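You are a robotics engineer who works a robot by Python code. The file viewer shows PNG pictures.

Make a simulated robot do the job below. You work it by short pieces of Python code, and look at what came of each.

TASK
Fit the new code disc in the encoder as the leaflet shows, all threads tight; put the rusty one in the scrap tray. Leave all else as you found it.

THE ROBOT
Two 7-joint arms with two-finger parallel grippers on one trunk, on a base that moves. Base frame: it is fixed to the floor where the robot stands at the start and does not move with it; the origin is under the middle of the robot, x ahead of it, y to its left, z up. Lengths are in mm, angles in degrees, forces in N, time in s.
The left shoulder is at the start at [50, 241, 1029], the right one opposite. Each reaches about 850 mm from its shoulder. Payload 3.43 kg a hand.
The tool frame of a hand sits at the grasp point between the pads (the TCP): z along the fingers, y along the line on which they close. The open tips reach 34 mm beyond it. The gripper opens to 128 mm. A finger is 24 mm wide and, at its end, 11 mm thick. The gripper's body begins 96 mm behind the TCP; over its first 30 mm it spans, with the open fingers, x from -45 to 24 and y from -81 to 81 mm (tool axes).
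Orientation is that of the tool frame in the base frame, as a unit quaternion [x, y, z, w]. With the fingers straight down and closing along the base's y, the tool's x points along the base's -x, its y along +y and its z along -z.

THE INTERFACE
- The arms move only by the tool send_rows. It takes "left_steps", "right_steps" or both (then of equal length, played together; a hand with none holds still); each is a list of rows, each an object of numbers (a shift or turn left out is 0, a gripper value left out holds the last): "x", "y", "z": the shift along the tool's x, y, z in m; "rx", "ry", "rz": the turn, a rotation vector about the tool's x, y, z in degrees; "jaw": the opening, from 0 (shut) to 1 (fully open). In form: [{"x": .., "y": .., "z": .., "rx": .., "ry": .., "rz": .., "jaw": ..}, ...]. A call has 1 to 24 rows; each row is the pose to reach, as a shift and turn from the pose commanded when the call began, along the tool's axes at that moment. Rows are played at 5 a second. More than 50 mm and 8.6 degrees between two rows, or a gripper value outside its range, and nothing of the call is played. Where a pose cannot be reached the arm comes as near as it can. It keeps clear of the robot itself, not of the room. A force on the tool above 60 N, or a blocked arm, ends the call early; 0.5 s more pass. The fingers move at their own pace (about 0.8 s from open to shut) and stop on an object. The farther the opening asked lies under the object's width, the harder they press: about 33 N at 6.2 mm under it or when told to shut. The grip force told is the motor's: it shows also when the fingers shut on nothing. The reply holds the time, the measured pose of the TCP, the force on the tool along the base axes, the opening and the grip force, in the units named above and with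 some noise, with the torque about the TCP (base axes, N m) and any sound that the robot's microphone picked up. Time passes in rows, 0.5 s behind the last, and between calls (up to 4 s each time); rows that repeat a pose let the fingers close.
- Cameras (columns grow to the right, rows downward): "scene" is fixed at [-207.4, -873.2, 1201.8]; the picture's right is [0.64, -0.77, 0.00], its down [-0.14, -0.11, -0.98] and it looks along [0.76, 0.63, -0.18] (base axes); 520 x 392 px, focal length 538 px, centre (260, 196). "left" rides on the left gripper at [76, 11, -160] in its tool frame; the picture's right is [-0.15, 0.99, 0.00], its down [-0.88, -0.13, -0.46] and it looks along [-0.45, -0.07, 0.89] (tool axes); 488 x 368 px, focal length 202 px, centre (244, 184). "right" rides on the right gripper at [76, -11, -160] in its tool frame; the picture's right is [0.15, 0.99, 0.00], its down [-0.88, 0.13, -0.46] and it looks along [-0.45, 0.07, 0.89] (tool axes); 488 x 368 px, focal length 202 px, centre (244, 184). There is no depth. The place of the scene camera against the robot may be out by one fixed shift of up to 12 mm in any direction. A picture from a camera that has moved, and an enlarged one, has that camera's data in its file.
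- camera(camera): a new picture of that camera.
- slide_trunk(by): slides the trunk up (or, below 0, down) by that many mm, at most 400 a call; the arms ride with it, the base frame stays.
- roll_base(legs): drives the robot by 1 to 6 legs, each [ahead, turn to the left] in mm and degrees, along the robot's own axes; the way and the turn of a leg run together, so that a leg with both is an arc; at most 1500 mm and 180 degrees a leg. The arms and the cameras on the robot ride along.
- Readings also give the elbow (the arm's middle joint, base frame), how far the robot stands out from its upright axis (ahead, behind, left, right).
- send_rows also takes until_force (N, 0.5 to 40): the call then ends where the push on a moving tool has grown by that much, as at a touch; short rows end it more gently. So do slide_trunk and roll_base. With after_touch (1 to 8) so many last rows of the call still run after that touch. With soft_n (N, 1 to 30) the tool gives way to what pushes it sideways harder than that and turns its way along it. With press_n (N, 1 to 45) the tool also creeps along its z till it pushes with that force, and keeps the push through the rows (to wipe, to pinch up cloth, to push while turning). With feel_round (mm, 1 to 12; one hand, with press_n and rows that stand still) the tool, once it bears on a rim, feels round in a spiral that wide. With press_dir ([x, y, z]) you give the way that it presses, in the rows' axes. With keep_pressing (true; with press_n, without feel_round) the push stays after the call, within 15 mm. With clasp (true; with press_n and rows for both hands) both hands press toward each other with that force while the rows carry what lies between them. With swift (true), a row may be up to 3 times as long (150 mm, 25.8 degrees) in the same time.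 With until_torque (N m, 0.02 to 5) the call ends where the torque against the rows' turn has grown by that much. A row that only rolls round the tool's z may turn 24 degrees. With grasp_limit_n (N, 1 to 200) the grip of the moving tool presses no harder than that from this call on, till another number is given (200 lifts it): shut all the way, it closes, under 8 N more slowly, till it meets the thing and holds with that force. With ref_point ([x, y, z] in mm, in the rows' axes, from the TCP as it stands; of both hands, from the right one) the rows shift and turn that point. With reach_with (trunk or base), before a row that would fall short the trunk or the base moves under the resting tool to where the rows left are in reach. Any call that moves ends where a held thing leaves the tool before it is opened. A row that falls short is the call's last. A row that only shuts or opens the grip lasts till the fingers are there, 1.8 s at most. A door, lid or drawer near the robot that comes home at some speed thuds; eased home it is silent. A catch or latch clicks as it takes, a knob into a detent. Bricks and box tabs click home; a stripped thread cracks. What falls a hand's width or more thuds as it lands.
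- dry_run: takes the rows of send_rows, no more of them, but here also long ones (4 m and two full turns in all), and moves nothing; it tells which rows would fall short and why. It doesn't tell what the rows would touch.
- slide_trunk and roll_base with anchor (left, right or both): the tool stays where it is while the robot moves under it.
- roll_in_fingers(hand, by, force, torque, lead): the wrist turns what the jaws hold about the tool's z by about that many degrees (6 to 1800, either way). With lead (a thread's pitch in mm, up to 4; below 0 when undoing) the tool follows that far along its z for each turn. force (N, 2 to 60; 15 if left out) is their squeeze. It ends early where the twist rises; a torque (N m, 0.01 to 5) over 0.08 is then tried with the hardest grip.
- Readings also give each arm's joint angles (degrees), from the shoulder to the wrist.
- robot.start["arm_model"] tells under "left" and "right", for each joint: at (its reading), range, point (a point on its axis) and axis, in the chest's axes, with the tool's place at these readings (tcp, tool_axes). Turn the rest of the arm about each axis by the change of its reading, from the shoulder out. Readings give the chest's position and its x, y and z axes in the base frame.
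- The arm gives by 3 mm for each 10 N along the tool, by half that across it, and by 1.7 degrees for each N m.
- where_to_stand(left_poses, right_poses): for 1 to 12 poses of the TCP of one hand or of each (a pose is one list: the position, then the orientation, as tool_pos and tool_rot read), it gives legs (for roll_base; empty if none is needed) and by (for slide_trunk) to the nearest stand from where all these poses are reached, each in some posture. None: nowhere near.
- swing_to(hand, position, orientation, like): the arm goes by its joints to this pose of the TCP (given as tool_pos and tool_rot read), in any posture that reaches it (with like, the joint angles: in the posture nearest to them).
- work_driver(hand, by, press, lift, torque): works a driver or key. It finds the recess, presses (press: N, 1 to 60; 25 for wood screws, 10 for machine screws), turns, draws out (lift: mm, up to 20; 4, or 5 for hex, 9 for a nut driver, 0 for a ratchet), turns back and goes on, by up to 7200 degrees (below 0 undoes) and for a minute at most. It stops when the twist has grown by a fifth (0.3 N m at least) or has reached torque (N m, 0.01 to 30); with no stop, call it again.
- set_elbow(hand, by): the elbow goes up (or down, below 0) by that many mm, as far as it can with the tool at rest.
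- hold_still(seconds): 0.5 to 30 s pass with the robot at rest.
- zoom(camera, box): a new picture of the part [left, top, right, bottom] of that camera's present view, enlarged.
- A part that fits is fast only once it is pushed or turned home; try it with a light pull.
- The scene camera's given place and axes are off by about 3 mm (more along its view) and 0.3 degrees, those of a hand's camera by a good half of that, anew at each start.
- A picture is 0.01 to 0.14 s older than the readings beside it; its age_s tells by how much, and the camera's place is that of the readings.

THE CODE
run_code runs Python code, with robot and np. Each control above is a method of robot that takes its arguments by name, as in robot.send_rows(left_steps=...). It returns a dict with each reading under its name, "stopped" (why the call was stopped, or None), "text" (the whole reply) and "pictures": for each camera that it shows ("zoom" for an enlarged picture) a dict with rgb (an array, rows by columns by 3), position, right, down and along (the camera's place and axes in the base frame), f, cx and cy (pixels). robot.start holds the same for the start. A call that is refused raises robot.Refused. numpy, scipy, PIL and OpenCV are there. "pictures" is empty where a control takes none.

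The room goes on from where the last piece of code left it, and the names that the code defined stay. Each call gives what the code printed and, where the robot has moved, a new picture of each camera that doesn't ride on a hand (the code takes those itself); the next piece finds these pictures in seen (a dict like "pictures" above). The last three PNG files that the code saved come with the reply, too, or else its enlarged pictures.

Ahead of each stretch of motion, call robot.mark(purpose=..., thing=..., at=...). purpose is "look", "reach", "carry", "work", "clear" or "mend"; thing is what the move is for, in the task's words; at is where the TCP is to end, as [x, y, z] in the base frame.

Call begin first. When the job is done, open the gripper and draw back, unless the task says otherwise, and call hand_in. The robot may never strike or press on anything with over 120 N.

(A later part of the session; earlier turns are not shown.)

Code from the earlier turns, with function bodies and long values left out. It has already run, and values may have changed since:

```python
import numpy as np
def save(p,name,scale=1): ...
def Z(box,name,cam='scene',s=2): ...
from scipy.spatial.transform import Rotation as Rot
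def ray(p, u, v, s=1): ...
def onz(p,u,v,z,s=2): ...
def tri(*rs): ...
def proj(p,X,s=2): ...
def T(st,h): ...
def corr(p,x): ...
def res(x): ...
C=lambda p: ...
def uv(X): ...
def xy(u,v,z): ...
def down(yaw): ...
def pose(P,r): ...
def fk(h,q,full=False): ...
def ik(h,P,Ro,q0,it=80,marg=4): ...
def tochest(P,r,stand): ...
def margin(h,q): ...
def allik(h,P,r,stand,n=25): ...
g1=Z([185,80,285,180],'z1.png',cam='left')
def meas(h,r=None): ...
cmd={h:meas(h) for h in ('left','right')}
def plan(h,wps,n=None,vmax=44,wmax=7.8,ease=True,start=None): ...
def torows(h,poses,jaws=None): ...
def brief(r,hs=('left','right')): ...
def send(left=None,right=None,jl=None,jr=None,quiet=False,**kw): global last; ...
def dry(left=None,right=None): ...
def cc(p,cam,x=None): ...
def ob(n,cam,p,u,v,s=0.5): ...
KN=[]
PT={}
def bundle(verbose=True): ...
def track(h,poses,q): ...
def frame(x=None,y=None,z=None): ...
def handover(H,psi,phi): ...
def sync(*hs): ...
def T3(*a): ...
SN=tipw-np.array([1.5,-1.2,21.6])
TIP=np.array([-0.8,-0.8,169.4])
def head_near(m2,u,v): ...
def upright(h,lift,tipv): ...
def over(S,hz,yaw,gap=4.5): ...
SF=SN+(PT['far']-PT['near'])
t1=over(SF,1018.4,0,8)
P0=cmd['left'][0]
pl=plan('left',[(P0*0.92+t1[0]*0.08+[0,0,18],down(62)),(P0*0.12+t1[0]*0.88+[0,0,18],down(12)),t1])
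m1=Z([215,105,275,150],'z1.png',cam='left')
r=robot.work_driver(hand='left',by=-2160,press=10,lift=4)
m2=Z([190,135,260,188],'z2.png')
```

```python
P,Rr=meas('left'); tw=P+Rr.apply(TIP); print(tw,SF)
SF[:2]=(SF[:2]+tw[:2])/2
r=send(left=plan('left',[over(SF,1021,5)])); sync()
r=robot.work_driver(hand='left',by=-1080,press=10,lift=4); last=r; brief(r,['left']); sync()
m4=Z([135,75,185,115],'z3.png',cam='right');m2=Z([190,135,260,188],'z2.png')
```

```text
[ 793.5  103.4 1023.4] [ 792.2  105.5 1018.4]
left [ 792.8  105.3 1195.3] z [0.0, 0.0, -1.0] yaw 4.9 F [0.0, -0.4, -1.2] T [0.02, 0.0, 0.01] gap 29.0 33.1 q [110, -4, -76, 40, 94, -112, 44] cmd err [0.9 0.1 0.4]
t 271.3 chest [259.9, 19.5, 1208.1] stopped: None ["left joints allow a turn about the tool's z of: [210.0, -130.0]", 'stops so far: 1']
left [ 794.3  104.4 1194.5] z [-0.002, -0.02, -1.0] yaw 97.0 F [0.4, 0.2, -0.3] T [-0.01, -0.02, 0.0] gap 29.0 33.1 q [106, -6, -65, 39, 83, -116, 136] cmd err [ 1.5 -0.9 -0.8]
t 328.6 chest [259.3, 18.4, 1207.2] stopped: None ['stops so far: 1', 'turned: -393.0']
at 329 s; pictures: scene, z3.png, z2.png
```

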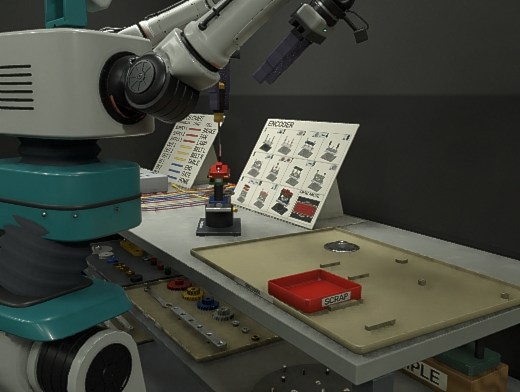

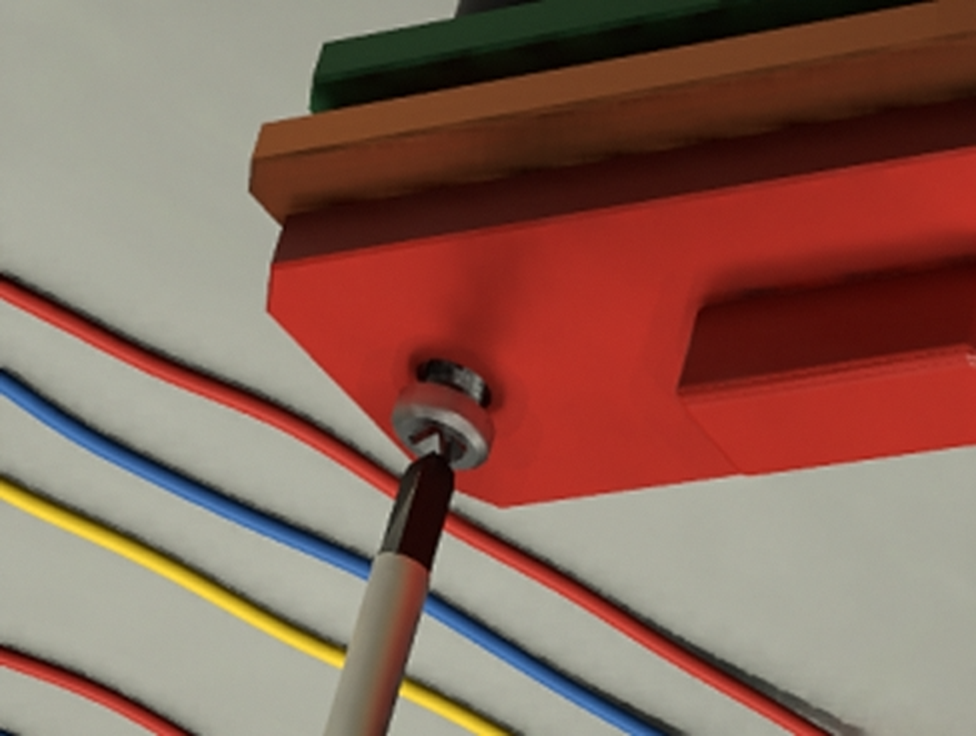

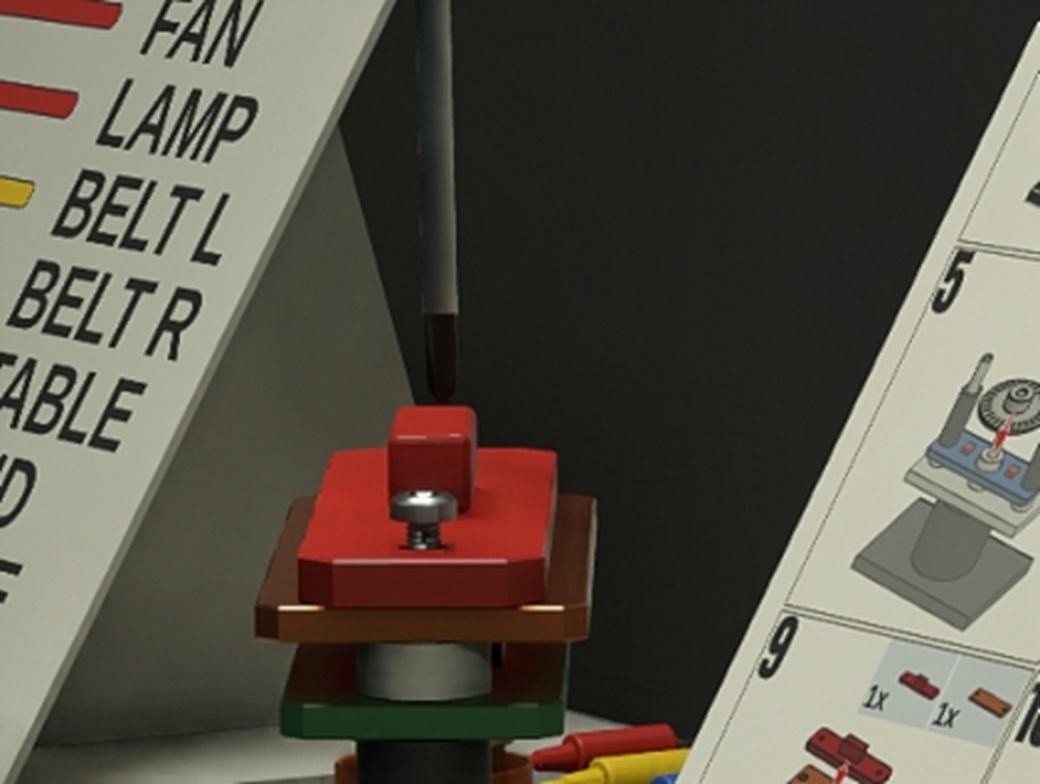

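```python
def axis_h(p,cam,u,v,XY):
    o,d=ray(cc(p,cam),u,v,2); t=((np.array(XY)[:2]-o[:2])@d[:2])/(d[:2]@d[:2]); return o+d*t
m5=Z([145,80,170,105],'z1.png',cam='right'); m6=Z([192,77,217,102],'z2.png',cam='right')
for uv_ in ((449,413),(441,429),(438,440)): print(axis_h(m4,'right',*uv_,PT['far']))
```

```text
[ 793.6  104.5 1019.8]
[ 793.9  104.4 1022.3]
[ 793.9  104.4 1023.9]
at 329 s; pictures: z1.png, z2.png
```

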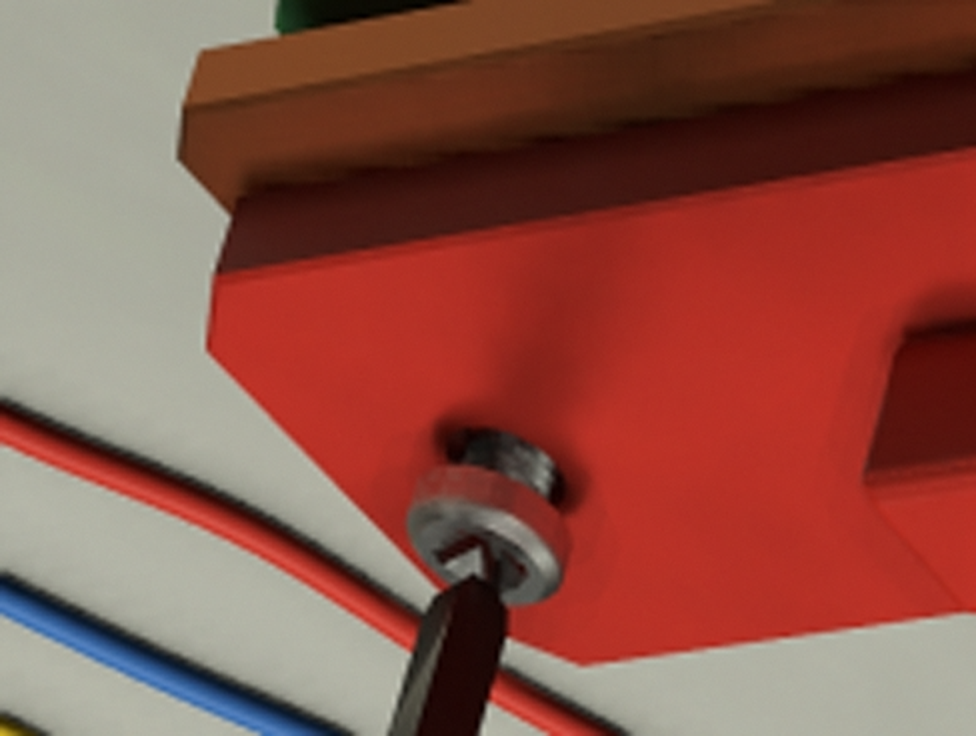

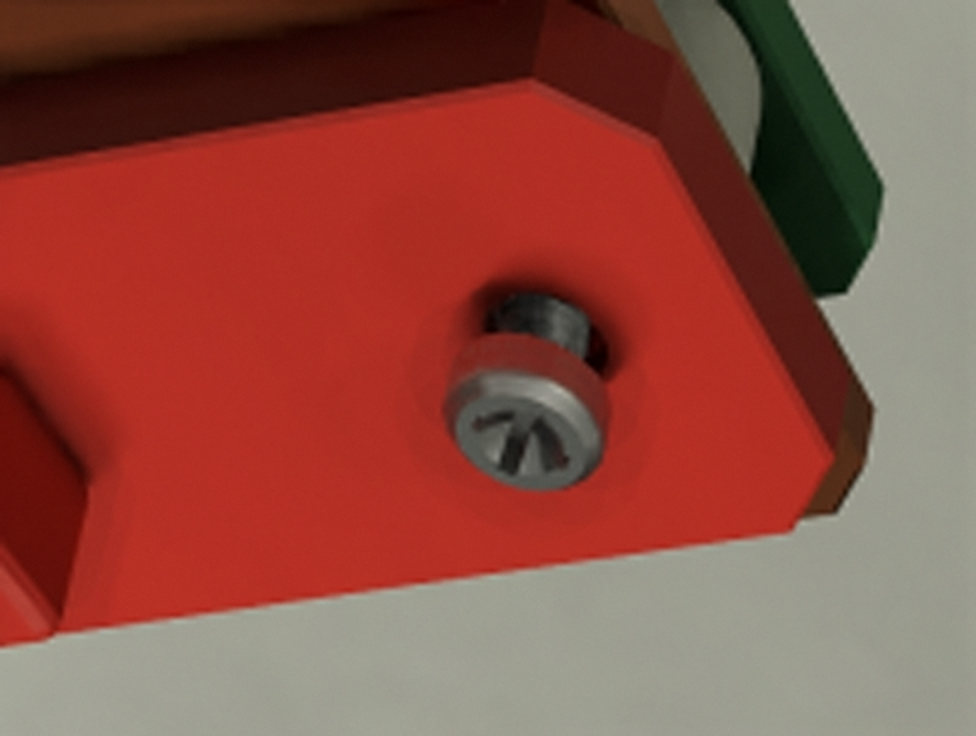

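```python
r=send(left=[upright('left',2.5,TIP)],quiet=True); sync()
r=robot.work_driver(hand='left',by=-450,press=10,lift=4); last=r; brief(r,['left']); sync()
m5=Z([145,80,170,105],'z1.png',cam='right'); m4=Z([135,75,185,115],'z3.png',cam='right')
```

```text
left [ 794.1  105.8 1195.4] z [-0.002, -0.018, -1.0] yaw 89.0 F [0.7, 0.3, 0.3] T [-0.01, -0.04, -0.02] gap 29.0 32.7 q [105, -5, -64, 41, 82, -116, 128] cmd err [-0.7  5.5 -1.4]
t 382.3 chest [259.6, 19.0, 1209.9] stopped: None ['stops so far: 1', 'turned: -293.0']
at 382 s; pictures: scene, z1.png, z3.png
```

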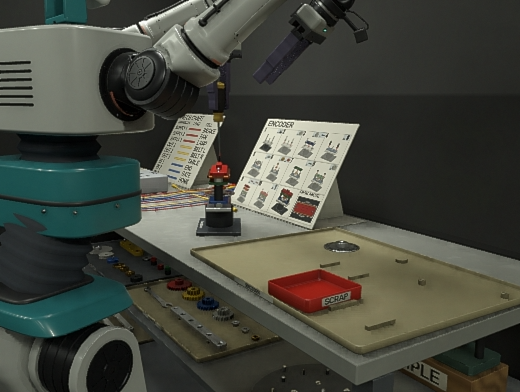

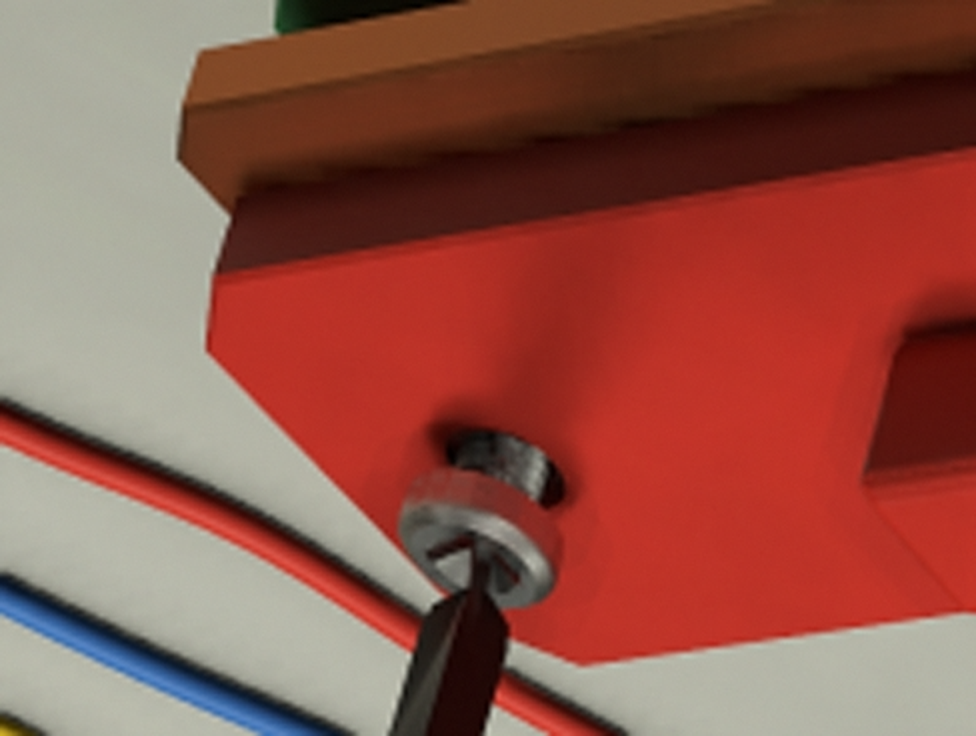

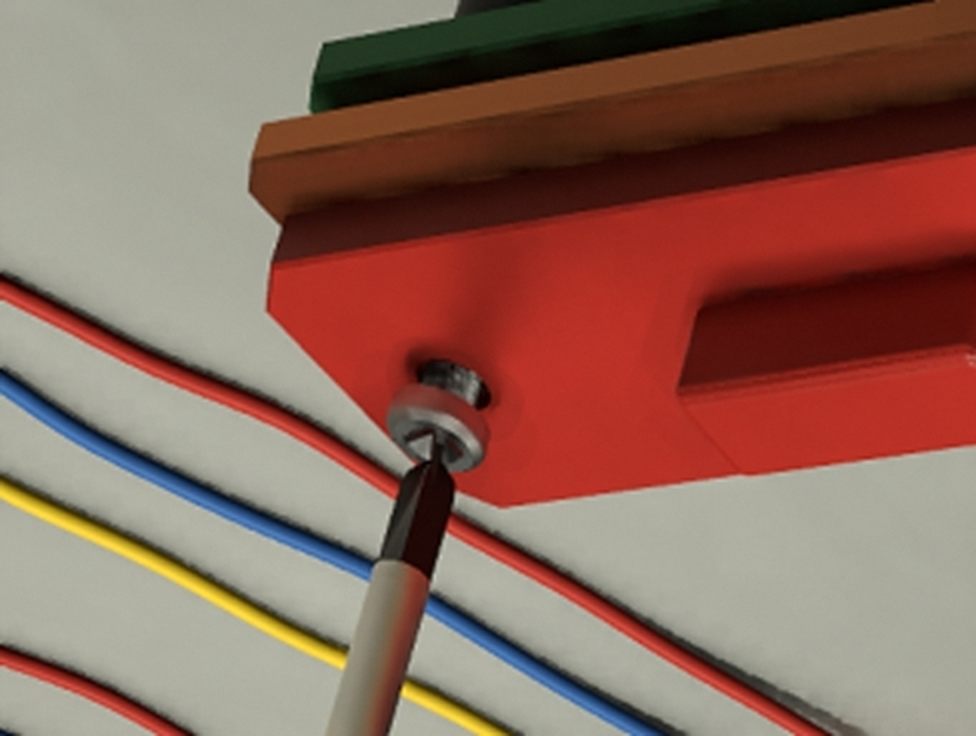

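```python
EC=(PT['near']+PT['far'])/2; EC[2]=0; dA=PT['far']-PT['near']; AH=np.degrees(np.arctan2(dA[1],dA[0])); A=np.array([np.cos(np.radians(AH)),np.sin(np.radians(AH)),0]); Bv=np.cross([0,0,1],A); print(EC,AH)
def onend(p,u,v,s,cam='scene'):
    o,d=ray(cc(p,cam),u,v,2); X=o+d*((EC+A*s-o)@A)/(d@A); return np.array([(X-EC)@Bv,X[2]])
for n,uv_ in dict(covtop=(420,560),covbot=(420,604),brbot=(420,639),brL=(256,620),brR=(590,620),grtop=(420,703),grbot=(420,738),grL=(281,720),grR=(563,720)).items(): print(n,onend(m2,*uv_,-72))
RE=down(AH-180)
LPARK=(np.array([640,330,1140.]),down(20))
P0=cmd['left'][0]
pr=plan('right',[(EC+[0,0,1105],RE)])
pl=plan('left',[(P0+[-3,6,22],down(84)),(np.array([735,205,1205.]),down(55)),LPARK])
pl=pl+[pl[-1]]*(len(pr)-len(pl)); print(len(pl),len(pr))
dry(left=pl,right=pr)
```

```text
[749.5  64.8   0. ] 43.062630763096166
covtop [  -0.1 1014.7]
covbot [  -0.1 1007.6]
brbot [   0.  1001.9]
brL [  26.3 1005.1]
brR [ -27.4 1004.8]
grtop [  0.1 991.4]
grbot [  0.2 985.7]
grL [ 22.5 988.7]
grR [-22.9 988.5]
17 17
right hand would fall short: row 10, 11, 12, 13, 14, 15, 16, 17 (row 10: joint 1, 2 at its end (1 is at the shoulder); short by 19.0 mm and 8.0 degrees; no clear posture reaches the last pose from here; it does with the base 100.0 mm ahead and 0.0 to the left; it does with the tool turned by [10.0, -11.0, 0.0] degrees about the base axes; with reach_with the robot looks for a place from which the rows are in reach)
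at 382 s; pictures: scene
```

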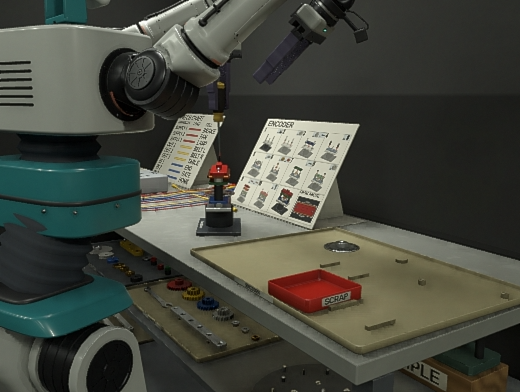

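```python
stand=[259.6,19.0,8.37,1209.9-1028.2]
def toworld(p,ro):
    Rz=Rot.from_euler('z',stand[2],degrees=True).as_matrix(); return Rz@p+[stand[0],stand[1],1028.2+stand[3]],Rz@ro
qc=np.array(last['right_joint angles']); print(qc)
for Pt,Rt in ((EC+[0,0,1110],RE),(EC+[0,0,985],RE),(EC+A*58+[0,0,1050],RE)):
    o=allik('right',Pt,Rt,stand,n=60); print(Pt)
    for q in o[:8]: print('  ',np.round(q),round(margin('right',q)),np.round(fk('right',q,True)[2][3]))
o=allik('right',EC+[0,0,1110],RE,stand,n=60)
o=[q for q in o if q[5]>0 and abs(q[6])<100]
qt=o[0]; print(qt)
for t in np.linspace(0,1,11):
    p,ro=toworld(*fk('right',qc+(qt-qc)*t)); print(round(t,1),p,np.round(ro[:,2],2).tolist())
```

```text
[-19.1 133.1  23.3  89.2  -4.7  87.   91.7]
[ 749.5   64.8 1110. ]
   [ 118.   10. -107.   75.  -60.   87.   25.] 28 [ 325. -276.  141.]
   [ 119.   10. -108.   75.  121.  -87. -155.] 17 [ 323. -275.  144.]
   [103.  11. -84.  75. -80. 102.  30.] 13 [ 350. -283.   71.]
   [102.  11. -82.  75. -81. 103.  30.] 12 [ 351. -282.   66.]
   [100.  11. -79.  75. -83. 105.  31.] 10 [ 353. -281.   58.]
   [  99.   11.  -77.   75.   95. -106. -149.] 9 [ 354. -280.   51.]
   [ 99.  11. -77.  75. -86. 106.  31.] 9 [ 354. -280.   51.]
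   [ 98.  11. -77.  75. -86. 107.  31.] 8 [ 354. -279.   49.]
[749.5  64.8 985. ]
   [ 109.   10. -115.   81.  -67.   73.   29.] 32 [ 345. -276.   91.]
   [  93.   14.  -93.   81.   94.  -89. -148.] 24 [ 356. -294.   17.]
   [ 91.  14. -90.  81. -89.  91.  32.] 24 [ 356. -295.    7.]
   [  96.   13.  -96.   81.   96.  -86. -148.] 24 [ 355. -293.   28.]
   [  89.   14.  -87.   81.   89.  -93. -148.] 22 [ 356. -294.   -3.]
   [  86.   13.  -82.   81.   85.  -96. -148.] 19 [ 356. -293.  -20.]
   [ 85.  13. -81.  81. -96.  97.  32.] 18 [ 356. -292.  -22.]
   [ 84.  13. -80.  81. -97.  98.  32.] 17 [ 355. -292.  -26.]
[ 791.8  104.4 1050. ]
   [ 106.    1. -103.   58.  -70.   88.   20.] 24 [ 350. -227.   81.]
   [ 109.    0. -109.   58.  -64.   85.   19.] 23 [ 346. -223.   93.]
   [ 98.   2. -88.  58. -84.  96.  22.] 19 [ 357. -231.   44.]
   [ 96.   2. -84.  58. -88.  98.  22.] 17 [ 359. -230.   33.]
   [  91.    1.  -76.   58.   83. -103. -158.] 12 [ 360. -226.   12.]
   [ 105.    1. -102.   58.  109.  -89. -160.] 12 [ 351. -227.   77.]
   [ 108.    0. -108.   58.  115.  -86. -161.] 11 [ 347. -224.   91.]
   [  90.    0.  -72.   58. -100.  105.   21.] 10 [ 360. -224.    4.]
[ 120.8    9.1 -111.1   74.6  -56.5   84.8   23.5]
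0.0 [ 687.5 -155.8 1250.2] [-0.25, 0.66, -0.71]
0.1 [ 701.2 -246.  1251.5] [-0.05, 0.77, -0.64]
0.2 [ 705.8 -303.6 1223.5] [0.07, 0.84, -0.53]
0.3 [ 715.6 -315.5 1178.9] [0.09, 0.91, -0.41]
0.4 [ 732.9 -280.4 1136.7] [0.02, 0.95, -0.32]
0.5 [ 749.  -209.2 1110.5] [-0.12, 0.95, -0.29]
0.6 [ 753.3 -121.1 1101.5] [-0.28, 0.89, -0.35]
0.7 [ 743.5  -36.9 1100.5] [-0.41, 0.76, -0.5]
0.8 [ 729.3   26.4 1098.3] [-0.43, 0.56, -0.71]
0.9 [ 727.5   60.2 1096.4] [-0.29, 0.29, -0.91]
1.0 [ 749.5   64.8 1110. ] [0.0, 0.0, -1.0]
at 382 s; pictures: none, as the robot has not moved
```

```python
pl=plan('left',[(P0+[-3,6,22],down(84)),(np.array([735,205,1205.]),down(55)),LPARK])
robot.mark(purpose='clear',thing='screwdriver',at=[float(a) for a in LPARK[0]])
r=send(left=pl); sync()
Pt=EC+[-5,-12,1135]
p,ro=tochest(Pt,RE,stand); qt,ep,er=ik('right',p,ro,[118,12,-107,76,-60,88,25]); print(qt,ep)
robot.mark(purpose='reach',thing='brown plate with cover',at=[float(a) for a in EC+[0,0,1033.5]])
r=robot.swing_to(hand='right',position=[float(a) for a in Pt],orientation=[float(a) for a in RE.as_quat()],like=[float(a) for a in qt]); last=r; brief(r,['right']); sync()
n1=Z([170,30,330,230],'z1.png',cam='right'); Lp=robot.camera(camera='left')['pictures']['left']; save(Lp,'L.png',2)
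```

```text
left [ 640.2  331.  1140.1] z [0.001, -0.006, -1.0] yaw 19.5 F [0.9, 0.5, 0.3] T [-0.02, -0.02, -0.03] gap 29.0 33.1 q [116, 53, -92, 104, 110, -104, 64] cmd err [0.2 1.  0.1]
t 384.9 chest [259.3, 18.8, 1209.1] stopped: None ["left joints allow a turn about the tool's z of: [240.0, -110.0]", 'stops so far: 1']
[ 120.5   12.  -105.6   75.7  -59.1   89.9   24.7] 0.008020725892725181
right [ 744.7   53.  1134.9] z [-0.004, 0.0, -1.0] yaw -136.9 F [-0.6, 0.5, 0.2] T [-0.04, -0.02, 0.02] gap 52.0 0.1 q [119, 12, -103, 75, -61, 92, 26] cmd err [  56.9  208.6 -116.2]
t 390.3 chest [260.5, 19.4, 1209.8] stopped: None ['stops so far: 1']
at 390 s; pictures: scene, z1.png, L.png
```

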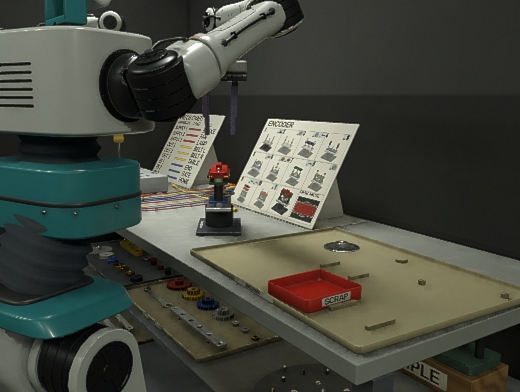

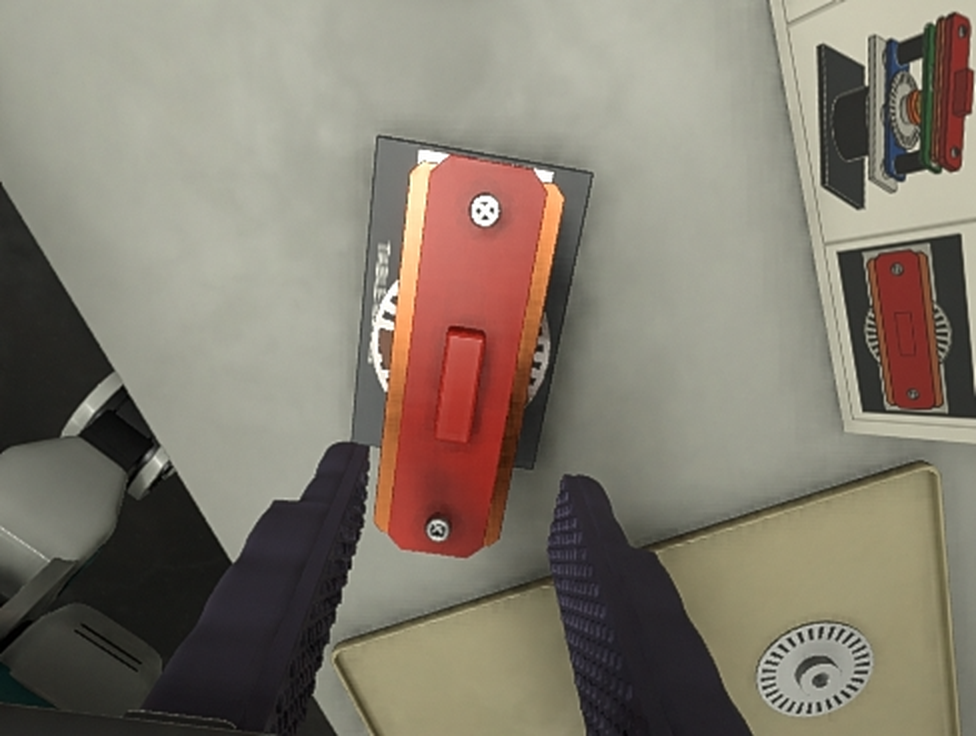

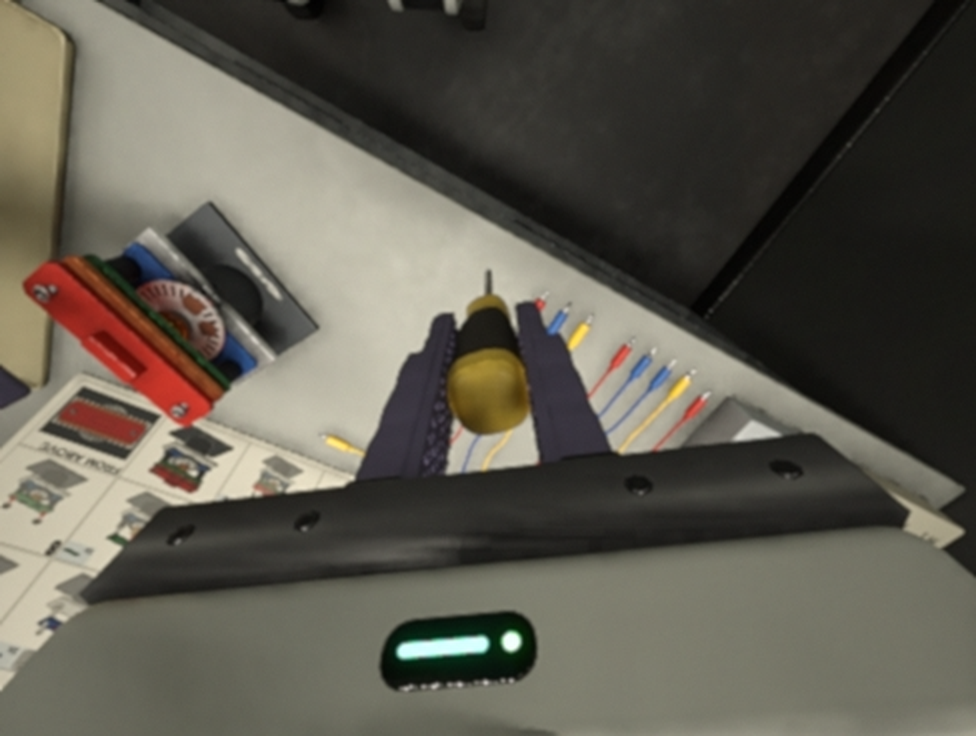

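```python
n2=Z([190,60,300,190],'z1.png',cam='right'); n3=Z([0,95,170,220],'z2.png',cam='left')
```

```text
at 390 s; pictures: z1.png, z2.png
```

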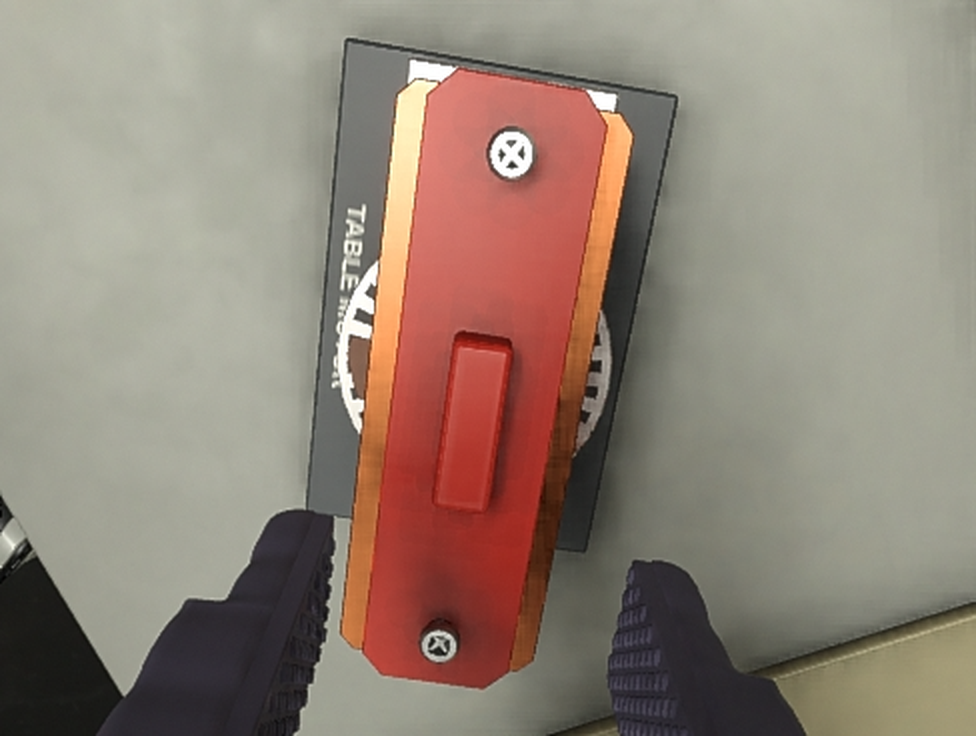

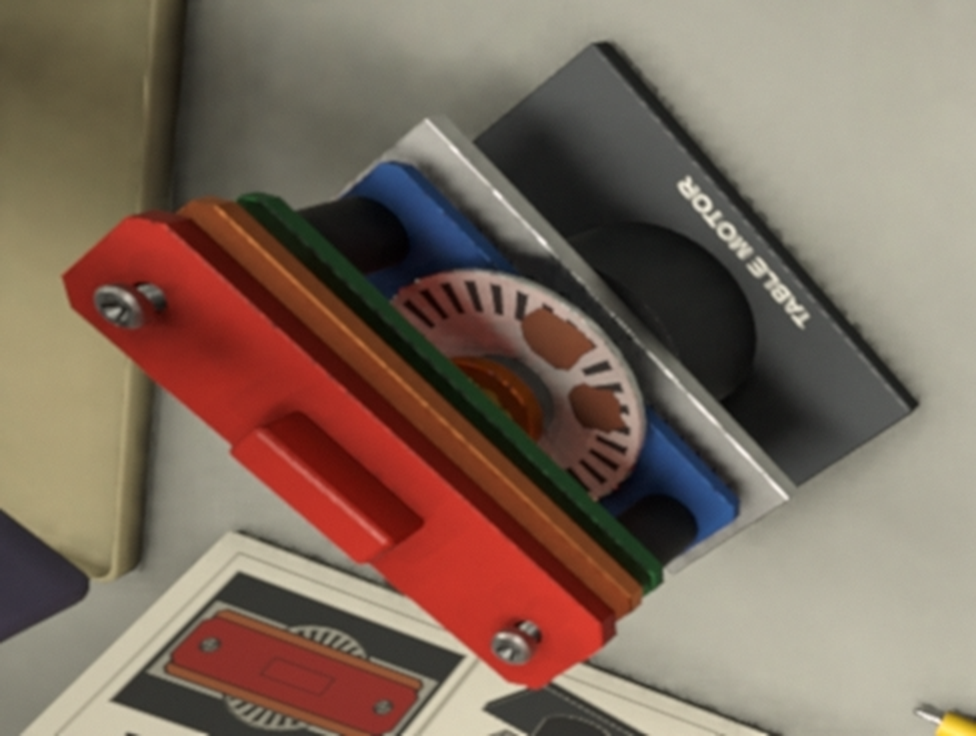

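```python
ob('b3','right',n2,346,40,0.5); ob('b2','right',n2,586,552,0.5); ob('b1','left',n3,594,44,0.5); ob('b3','left',n3,908,412,0.5); ob('p1','left',n3,425,121,0.5)
ob('p3','left',n3,789,498,0.5); ob('p3','right',n2,409,60,0.5); ob('p3','left',g1,696,496,0.7); ob('p3','left',m1,726,201,0.5)
ob('nearU','right',n2,438,646,0.4); ob('nearU','left',n3,112,308,0.4); ob('nearU','scene',m2,424,497,0.5); ob('nearU','right',m6,522,440,0.5)
ob('farU','right',n2,511,154,0.4); ob('farU','left',n3,509,648,0.4); ob('farU','right',m5,473,563,0.5)
P,Rr=meas('right'); KN.append(('right',n2,(333+634)/2,(516+561)/2,P+Rr.apply([11.5,0,34]),0.3))
bundle()
def loc(X): return np.array([(X-EC)@A,(X-EC)@Bv,X[2]])
q=cc(n2,'right')
for n,uv_,z in (('brL far',(397,93),1007.6),('brL near',(341,636),1007.6),('brR far',(634,135),1007.6),('brR near',(533,662),1007.6),('cL far',(428,97),1014.7),('cL near',(364,655),1014.7),('cR far',(606,125),1014.7),('cR near',(509,674),1014.7),('cend far',(520,79),1014.7),('cend near',(432,682),1014.7)): print(n,loc(onz(q,*uv_,z)))
print(loc(PT['nearU']),loc(PT['farU']),loc(PT['near']),loc(PT['far']))
```

```text
{'scene': [1.91, 8.24, -5.04, -0.15, -0.21, -0.32], 'left': [-1.38, 0.84, 0.92, -0.05, 0.19, -0.08], 'right': [2.93, -1.57, 1.28, -0.07, -0.19, -0.26]}
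b1 [655.3  50.5 870.5] [('l', 1.3), ('r', 0.3), ('l', 2.1), ('s', 0.7), ('l', 0.3)]
b2 [729.4 -29.7 870.1] [('r', 0.5), ('l', 0.9), ('s', 0.5), ('r', 0.7)]
b3 [771.3 157.9 871. ] [('l', 0.5), ('l', 0.6), ('s', 0.3), ('r', 0.5), ('l', 0.7)]
boss [ 784.1 -420.   870.7] [('r', 0.3), ('s', 0.3)]
far [ 792.3  104.2 1017.9] [('l', 1.4), ('r', 0.4), ('r', 0.7), ('l', 0.3)]
farU [ 793.7  103.8 1023.8] [('r', 0.1), ('l', 1.2), ('r', 1.4)]
hole [ 611.1 -590.   896.1] [('r', 0.5), ('l', 0.4), ('s', 0.1), ('r', 0.3)]
near [ 707.2   24.6 1018.8] [('l', 0.9), ('r', 0.6), ('s', 0.2), ('l', 0.5), ('r', 0.4), ('l', 0.4)]
nearU [ 708.3   24.6 1024. ] [('r', 0.2), ('l', 0.5), ('s', 0.5), ('r', 1.4)]
neckH [ 656.4  -74.6 1141.3] [('r', 0.1), ('s', 0.1)]
p1 [675.1  34.4 929.3] [('l', 0.5), ('r', 0.6), ('l', 0.8), ('s', 0.2), ('l', 0.5)]
p2 [714.4  -8.5 929.3] [('r', 0.4), ('l', 0.6), ('s', 0.8)]
p3 [785.7 137.2 928.1] [('l', 0.3), ('r', 0.2), ('l', 0.1), ('l', 2.0)]
rib2a [ 616.5 -397.9  870.7] [('r', 0.3), ('r', 0.6), ('s', 0.3), ('l', 0.6), ('r', 1.0)]
rib2b [ 659.7 -412.   871.1] [('r', 0.3), ('r', 0.7), ('s', 0.3), ('r', 0.5), ('l', 0.2)]
sock1 [ 681.2 -508.9  872.3] [('r', 0.3), ('l', 0.5), ('r', 1.0), ('r', 0.4)]
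sock2 [ 710.7 -641.3  872.8] [('r', 0.2), ('l', 0.1), ('s', 0.1)]
tip [ 677.9 -412.8  869.6] [('r', 0.1), ('r', 0.4), ('l', 0.4), ('s', 0.5), ('r', 0.3), ('l', 1.7)]
tipH [ 680.9 -136.8 1065.1] [('r', 0.4), ('s', 0.4)]
known [1.0, 1.5, 0.4, 0.5, 0.3, 1.4, 0.6, 0.4, 0.2]
brL far [  66.9   24.7 1007.6]
brL near [ -65.9   25.  1007.6]
brR far [  66.4  -28.8 1007.6]
brR near [ -65.7  -28.3 1007.6]
cL far [  67.1   17.5 1014.7]
cL near [ -67.3   17.9 1014.7]
cR far [  67.4  -21.6 1014.7]
cR near [ -67.   -21.6 1014.7]
cend far [  73.4   -1.6 1014.7]
cend near [ -72.6   -1.3 1014.7]
[ -57.5   -1.2 1024. ] [  58.9   -1.7 1023.8] [ -58.3   -0.5 1018.8] [  58.3   -0.5 1017.9]
at 390 s; pictures: none, as the robot has not moved
```

```python
RE=down(42.9-180); GB=EC+A*0.3+Bv*(-1.4)+[0,0,1033.5]
pr=plan('right',[(GB+[0,0,45],RE),(GB,RE)],vmax=28)
js=list(np.minimum(68,np.linspace(56,90,len(pr))))
r=send(right=pr,jr=js); sync()
o1=Z([190,135,260,188],'z2.png')
```

```text
right [ 750.1   62.7 1032.3] z [0.003, 0.003, -1.0] yaw -136.9 F [-0.3, -0.4, 1.1] T [0.02, 0.0, 0.03] gap 67.8 0.1 q [111, 11, -109, 80, -67, 80, 28] cmd err [-0.5 -1.3 -1.2]
t 391.8 chest [259.8, 19.1, 1210.0] stopped: None ["right joints allow a turn about the tool's z of: [160.0, -200.0]", 'stops so far: 1']
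at 392 s; pictures: scene, z2.png
```

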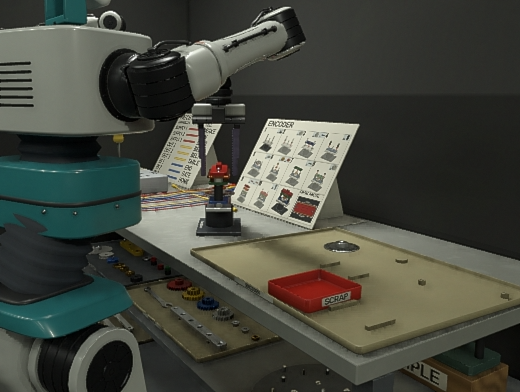

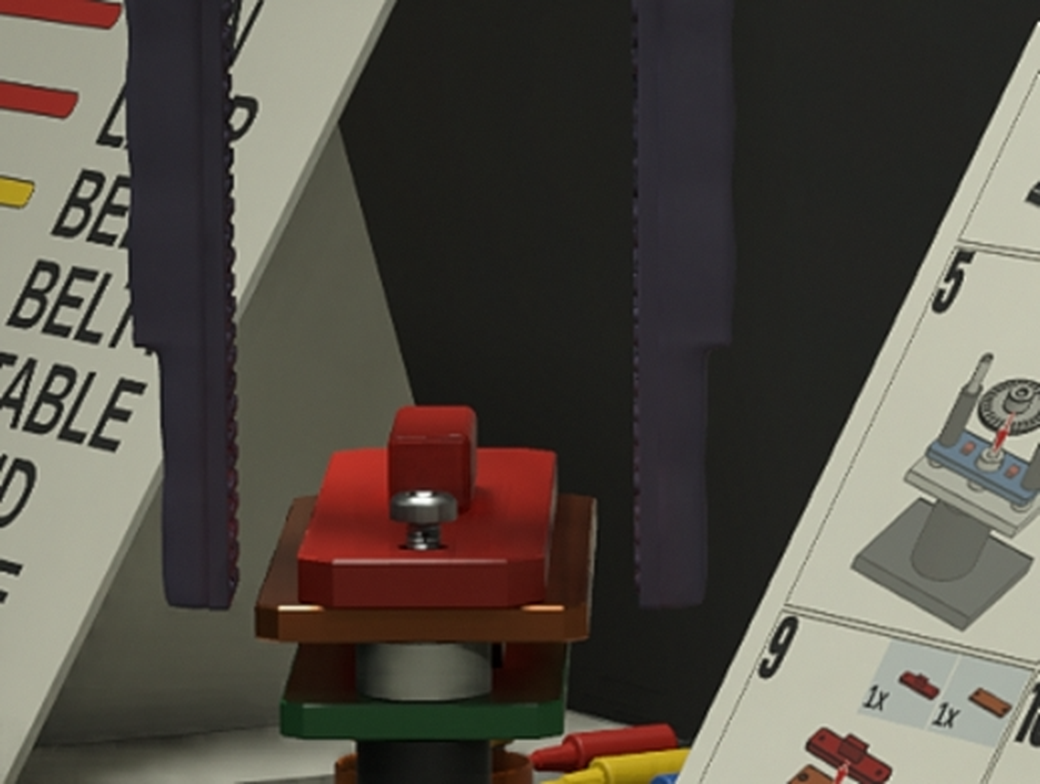

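```python
r=send(right=[cmd['right']],jr=0,grasp_limit_n=20); sync(); BR_HOME=meas('right')
robot.mark(purpose='carry',thing='brown plate with cover',at=[651,-365,902])
P0,R0=cmd['right']
r=send(right=[(P0+[0,0,z],R0) for z in (2,5,9,14,19,24,28,30)],until_force=8); sync()
o1=Z([190,135,260,188],'z2.png'); n3=Z([0,95,170,230],'z3.png',cam='left')
```

```text
right [ 751.2   63.9 1033.5] z [0.003, 0.003, -1.0] yaw -137.1 F [-0.5, -0.4, 0.0] T [0.02, -0.01, 0.01] gap 53.9 19.6 q [111, 11, -109, 80, -67, 80, 28] cmd err [1.1 1.2 1.2]
t 393.1 chest [259.7, 19.2, 1210.0] stopped: None ["right joints allow a turn about the tool's z of: [160.0, -200.0]", 'stops so far: 1']
right [ 750.7   64.2 1063.3] z [0.003, 0.003, -1.0] yaw -137.1 F [0.0, 0.1, -1.5] T [0.02, 0.0, 0.02] gap 53.8 19.9 q [113, 11, -107, 78, -65, 83, 27] cmd err [-0.5  0.3 -0.2]
t 395.0 chest [259.9, 19.2, 1210.0] stopped: None ["right joints allow a turn about the tool's z of: [160.0, -200.0]", 'stops so far: 1']
at 395 s; pictures: scene, z2.png, z3.png
```

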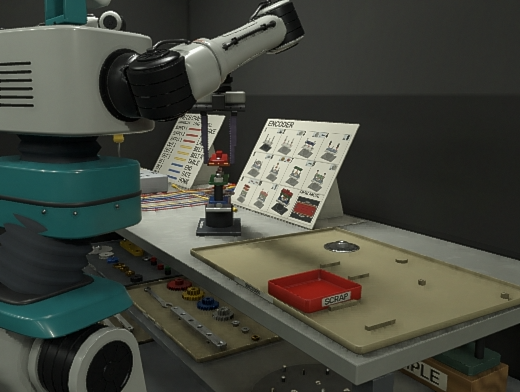

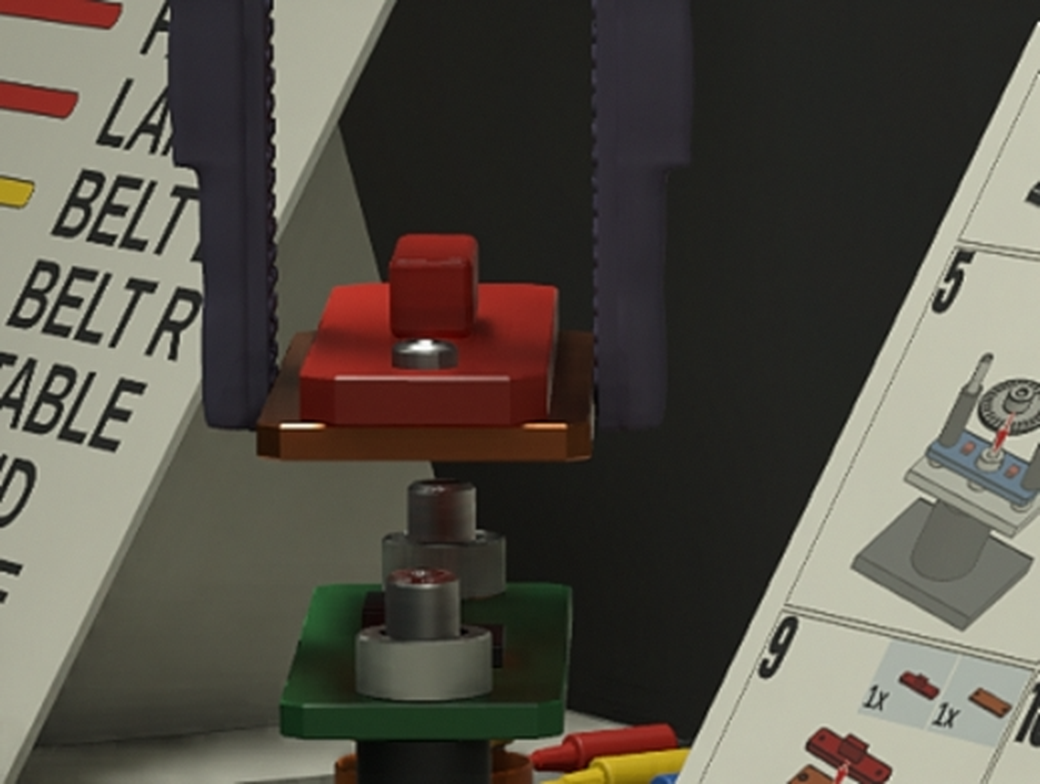

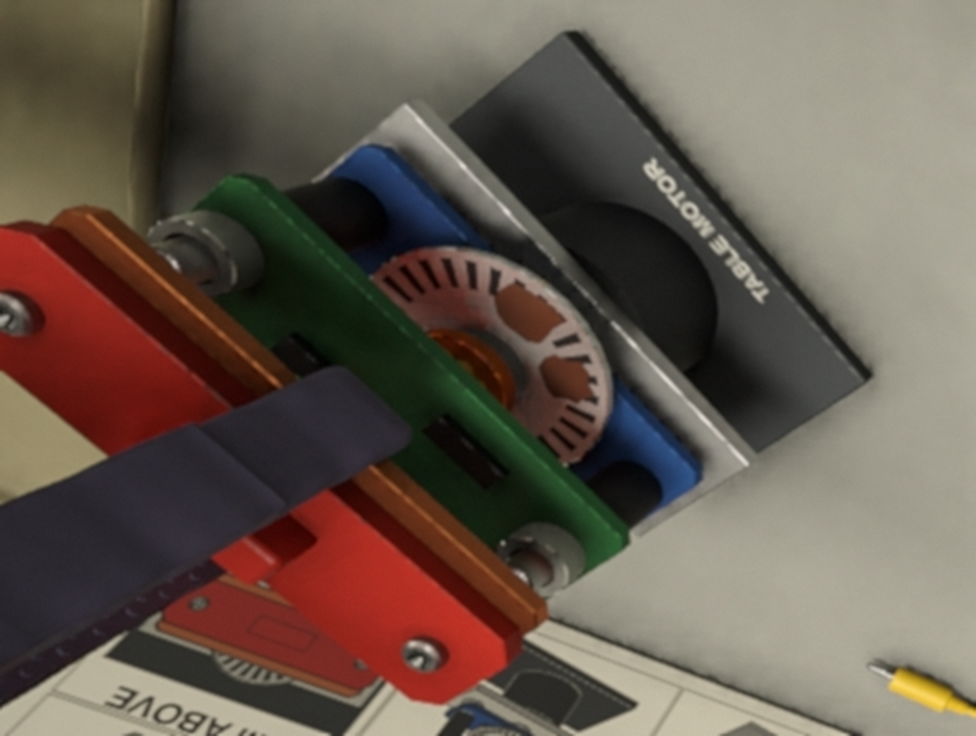

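```python
RIB=np.array([651.6,-365.5,0]); RRib=down(71.3-180)
P0,R0=cmd['right']
pr=plan('right',[(np.array([738,-70,1068.]),down(-130)),(RIB+[8,35,975],down(-111)),(RIB+[0,0,914],RRib)],vmax=40)
print(len(pr)); dry(right=pr)
dry(right=[pr[4],pr[8],pr[-1],pr[8],pr[4],(P0,R0)])
o=track('right',pr,last['right_joint angles']); print([np.round(a[0]).tolist() for a in o[::3]],np.round(o[-1][0]))
```

```text
15
every row is in reach
every row is in reach
[[113.0, 13.0, -107.0, 80.0, -65.0, 83.0, 27.0], [117.0, 31.0, -109.0, 96.0, -68.0, 84.0, 19.0], [120.0, 52.0, -112.0, 110.0, -73.0, 86.0, 6.0], [121.0, 75.0, -117.0, 119.0, -82.0, 89.0, -13.0], [117.0, 90.0, -122.0, 120.0, -92.0, 86.0, -32.0]] [ 114.   92. -125.  118.  -96.   81.  -36.]
at 395 s; pictures: scene
```

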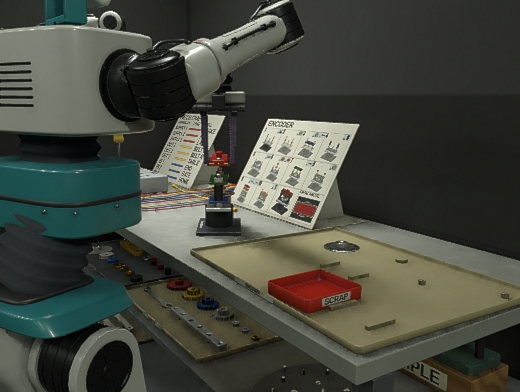

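```python
BR_IN=Z([170,40,320,240],'z1.png',cam='right')
r=send(right=pr); sync()
P0,R0=cmd['right']; tg=RIB+[0,0,899]
r=send(right=[(P0+(tg-P0)*t,RRib) for t in (0.25,0.45,0.6,0.7,0.8,0.9,1.0)],until_force=2.5); sync()
o2=Z([300,230,400,300],'z2.png')
```

```text
right [ 652.  -367.5  915. ] z [-0.002, -0.001, -1.0] yaw -109.0 F [0.4, 0.5, -1.7] T [0.0, -0.03, 0.01] gap 53.8 19.6 q [109, 92, -120, 118, -96, 81, -36] cmd err [ 0.4 -2.   1. ]
t 398.5 chest [260.9, 18.4, 1209.4] stopped: None ["right joints allow a turn about the tool's z of: [200.0, -130.0]", 'stops so far: 1']
right [ 651.2 -365.8  903.2] z [-0.002, -0.001, -1.0] yaw -108.6 F [-0.4, -0.5, -2.0] T [0.0, 0.01, 0.01] gap 53.8 19.9 q [107, 92, -121, 118, -97, 78, -36] cmd err [0. 0. 0.]
t 400.4 chest [260.9, 18.4, 1209.4] stopped: stopped in row 7 (right hand): the force on the tool changed by as much as was asked; the commanded pose now lies on the row's line, as far along as the tool got ["right joints allow a turn about the tool's z of: [200.0, -130.0]", 'stops so far: 1', "stopped in row 7 (right hand): the force on the tool changed by as much as was asked; the commanded pose now lies on the row's line, as far along as the tool got"]
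at 400 s; pictures: scene, z1.png, z2.png
```

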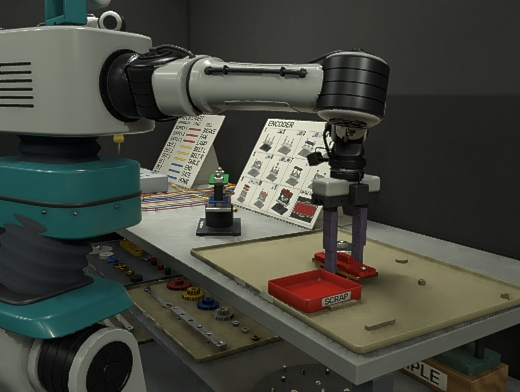

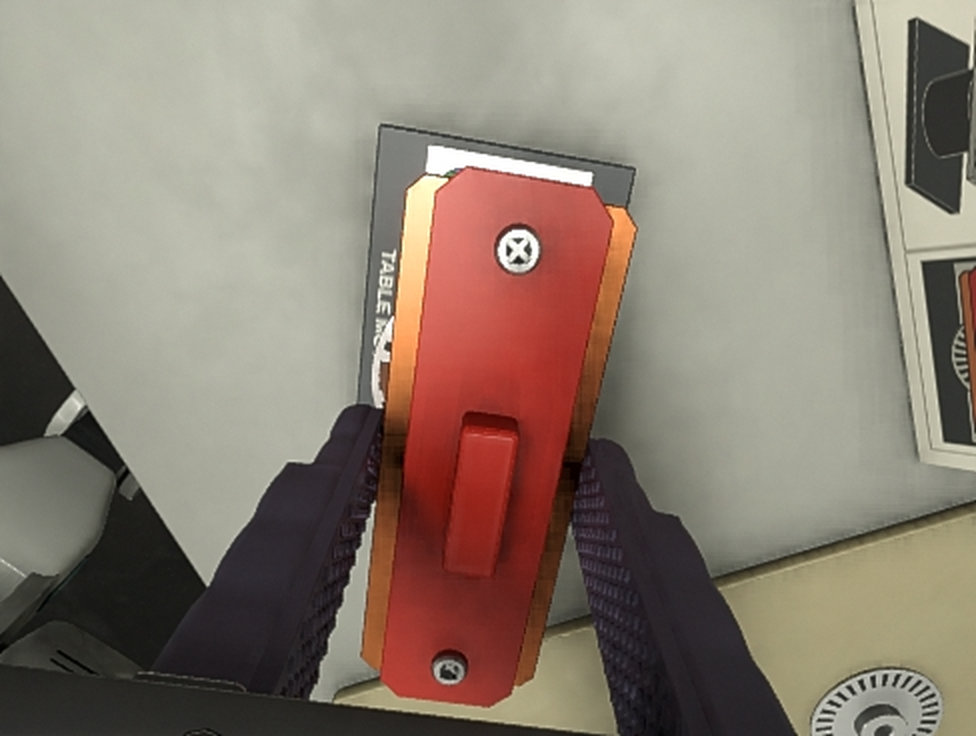

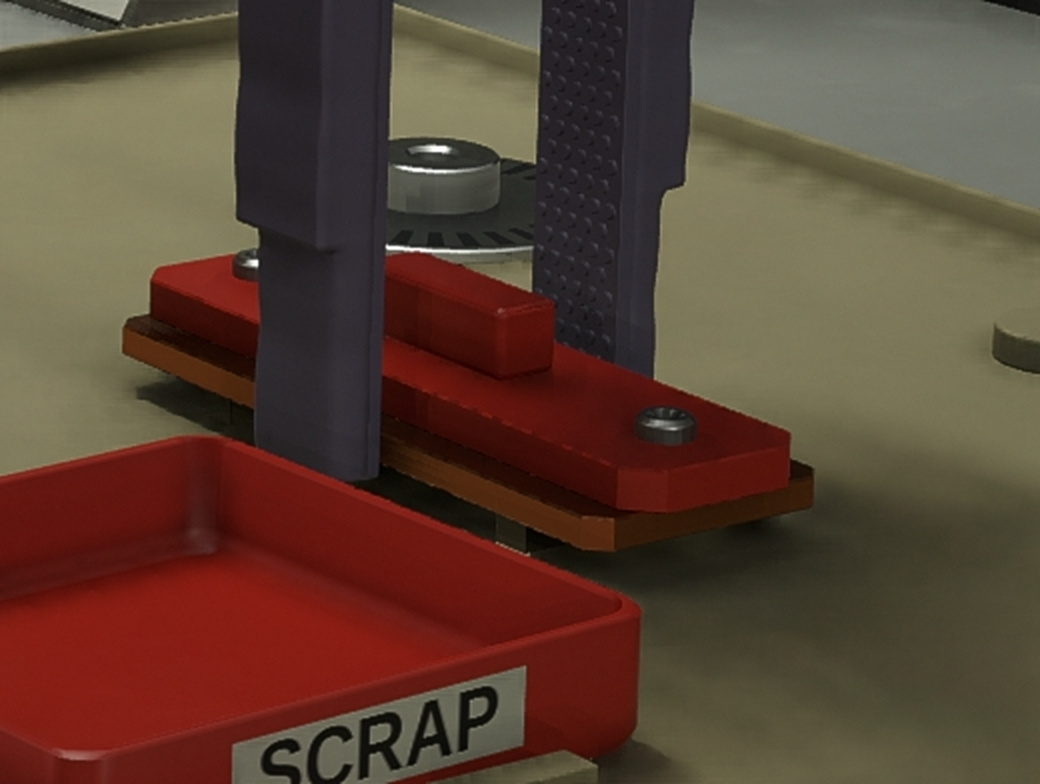

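```python
BR_REST=meas('right')
P0,R0=cmd['right']
robot.mark(purpose='clear',thing='brown plate with cover',at=[float(a) for a in P0+[0,0,60]])
r=send(right=[(P0,R0)],jr=66,quiet=True)
robot.mark(purpose='reach',thing='green board with spacers',at=[float(a) for a in EC+[0,0,1020]])
pr=plan('right',[(P0+[0,2,50],R0),(np.array([728,-90,1075.]),down(-130)),(EC+Bv*(-1)+[0,0,1085],RE)],vmax=45)
r=send(right=pr,jr=list(np.linspace(66,60,len(pr)))); sync()
n2=Z([180,50,310,210],'z1.png',cam='right'); n3=Z([0,95,170,230],'z3.png',cam='left'); o1=Z([190,150,260,203],'z2.png')
```

```text
right [ 747.6   65.7 1084.9] z [0.009, -0.005, -1.0] yaw -136.7 F [0.6, 0.1, -0.2] T [0.0, -0.04, 0.0] gap 60.8 0.2 q [112, 11, -101, 77, -68, 89, 28] cmd err [-2.5  1.7 -0.1]
t 404.7 chest [260.8, 18.5, 1209.4] stopped: None ["right joints allow a turn about the tool's z of: [160.0, -200.0]", 'stops so far: 1']
at 405 s; pictures: scene, z1.png, z3.png, z2.png
```

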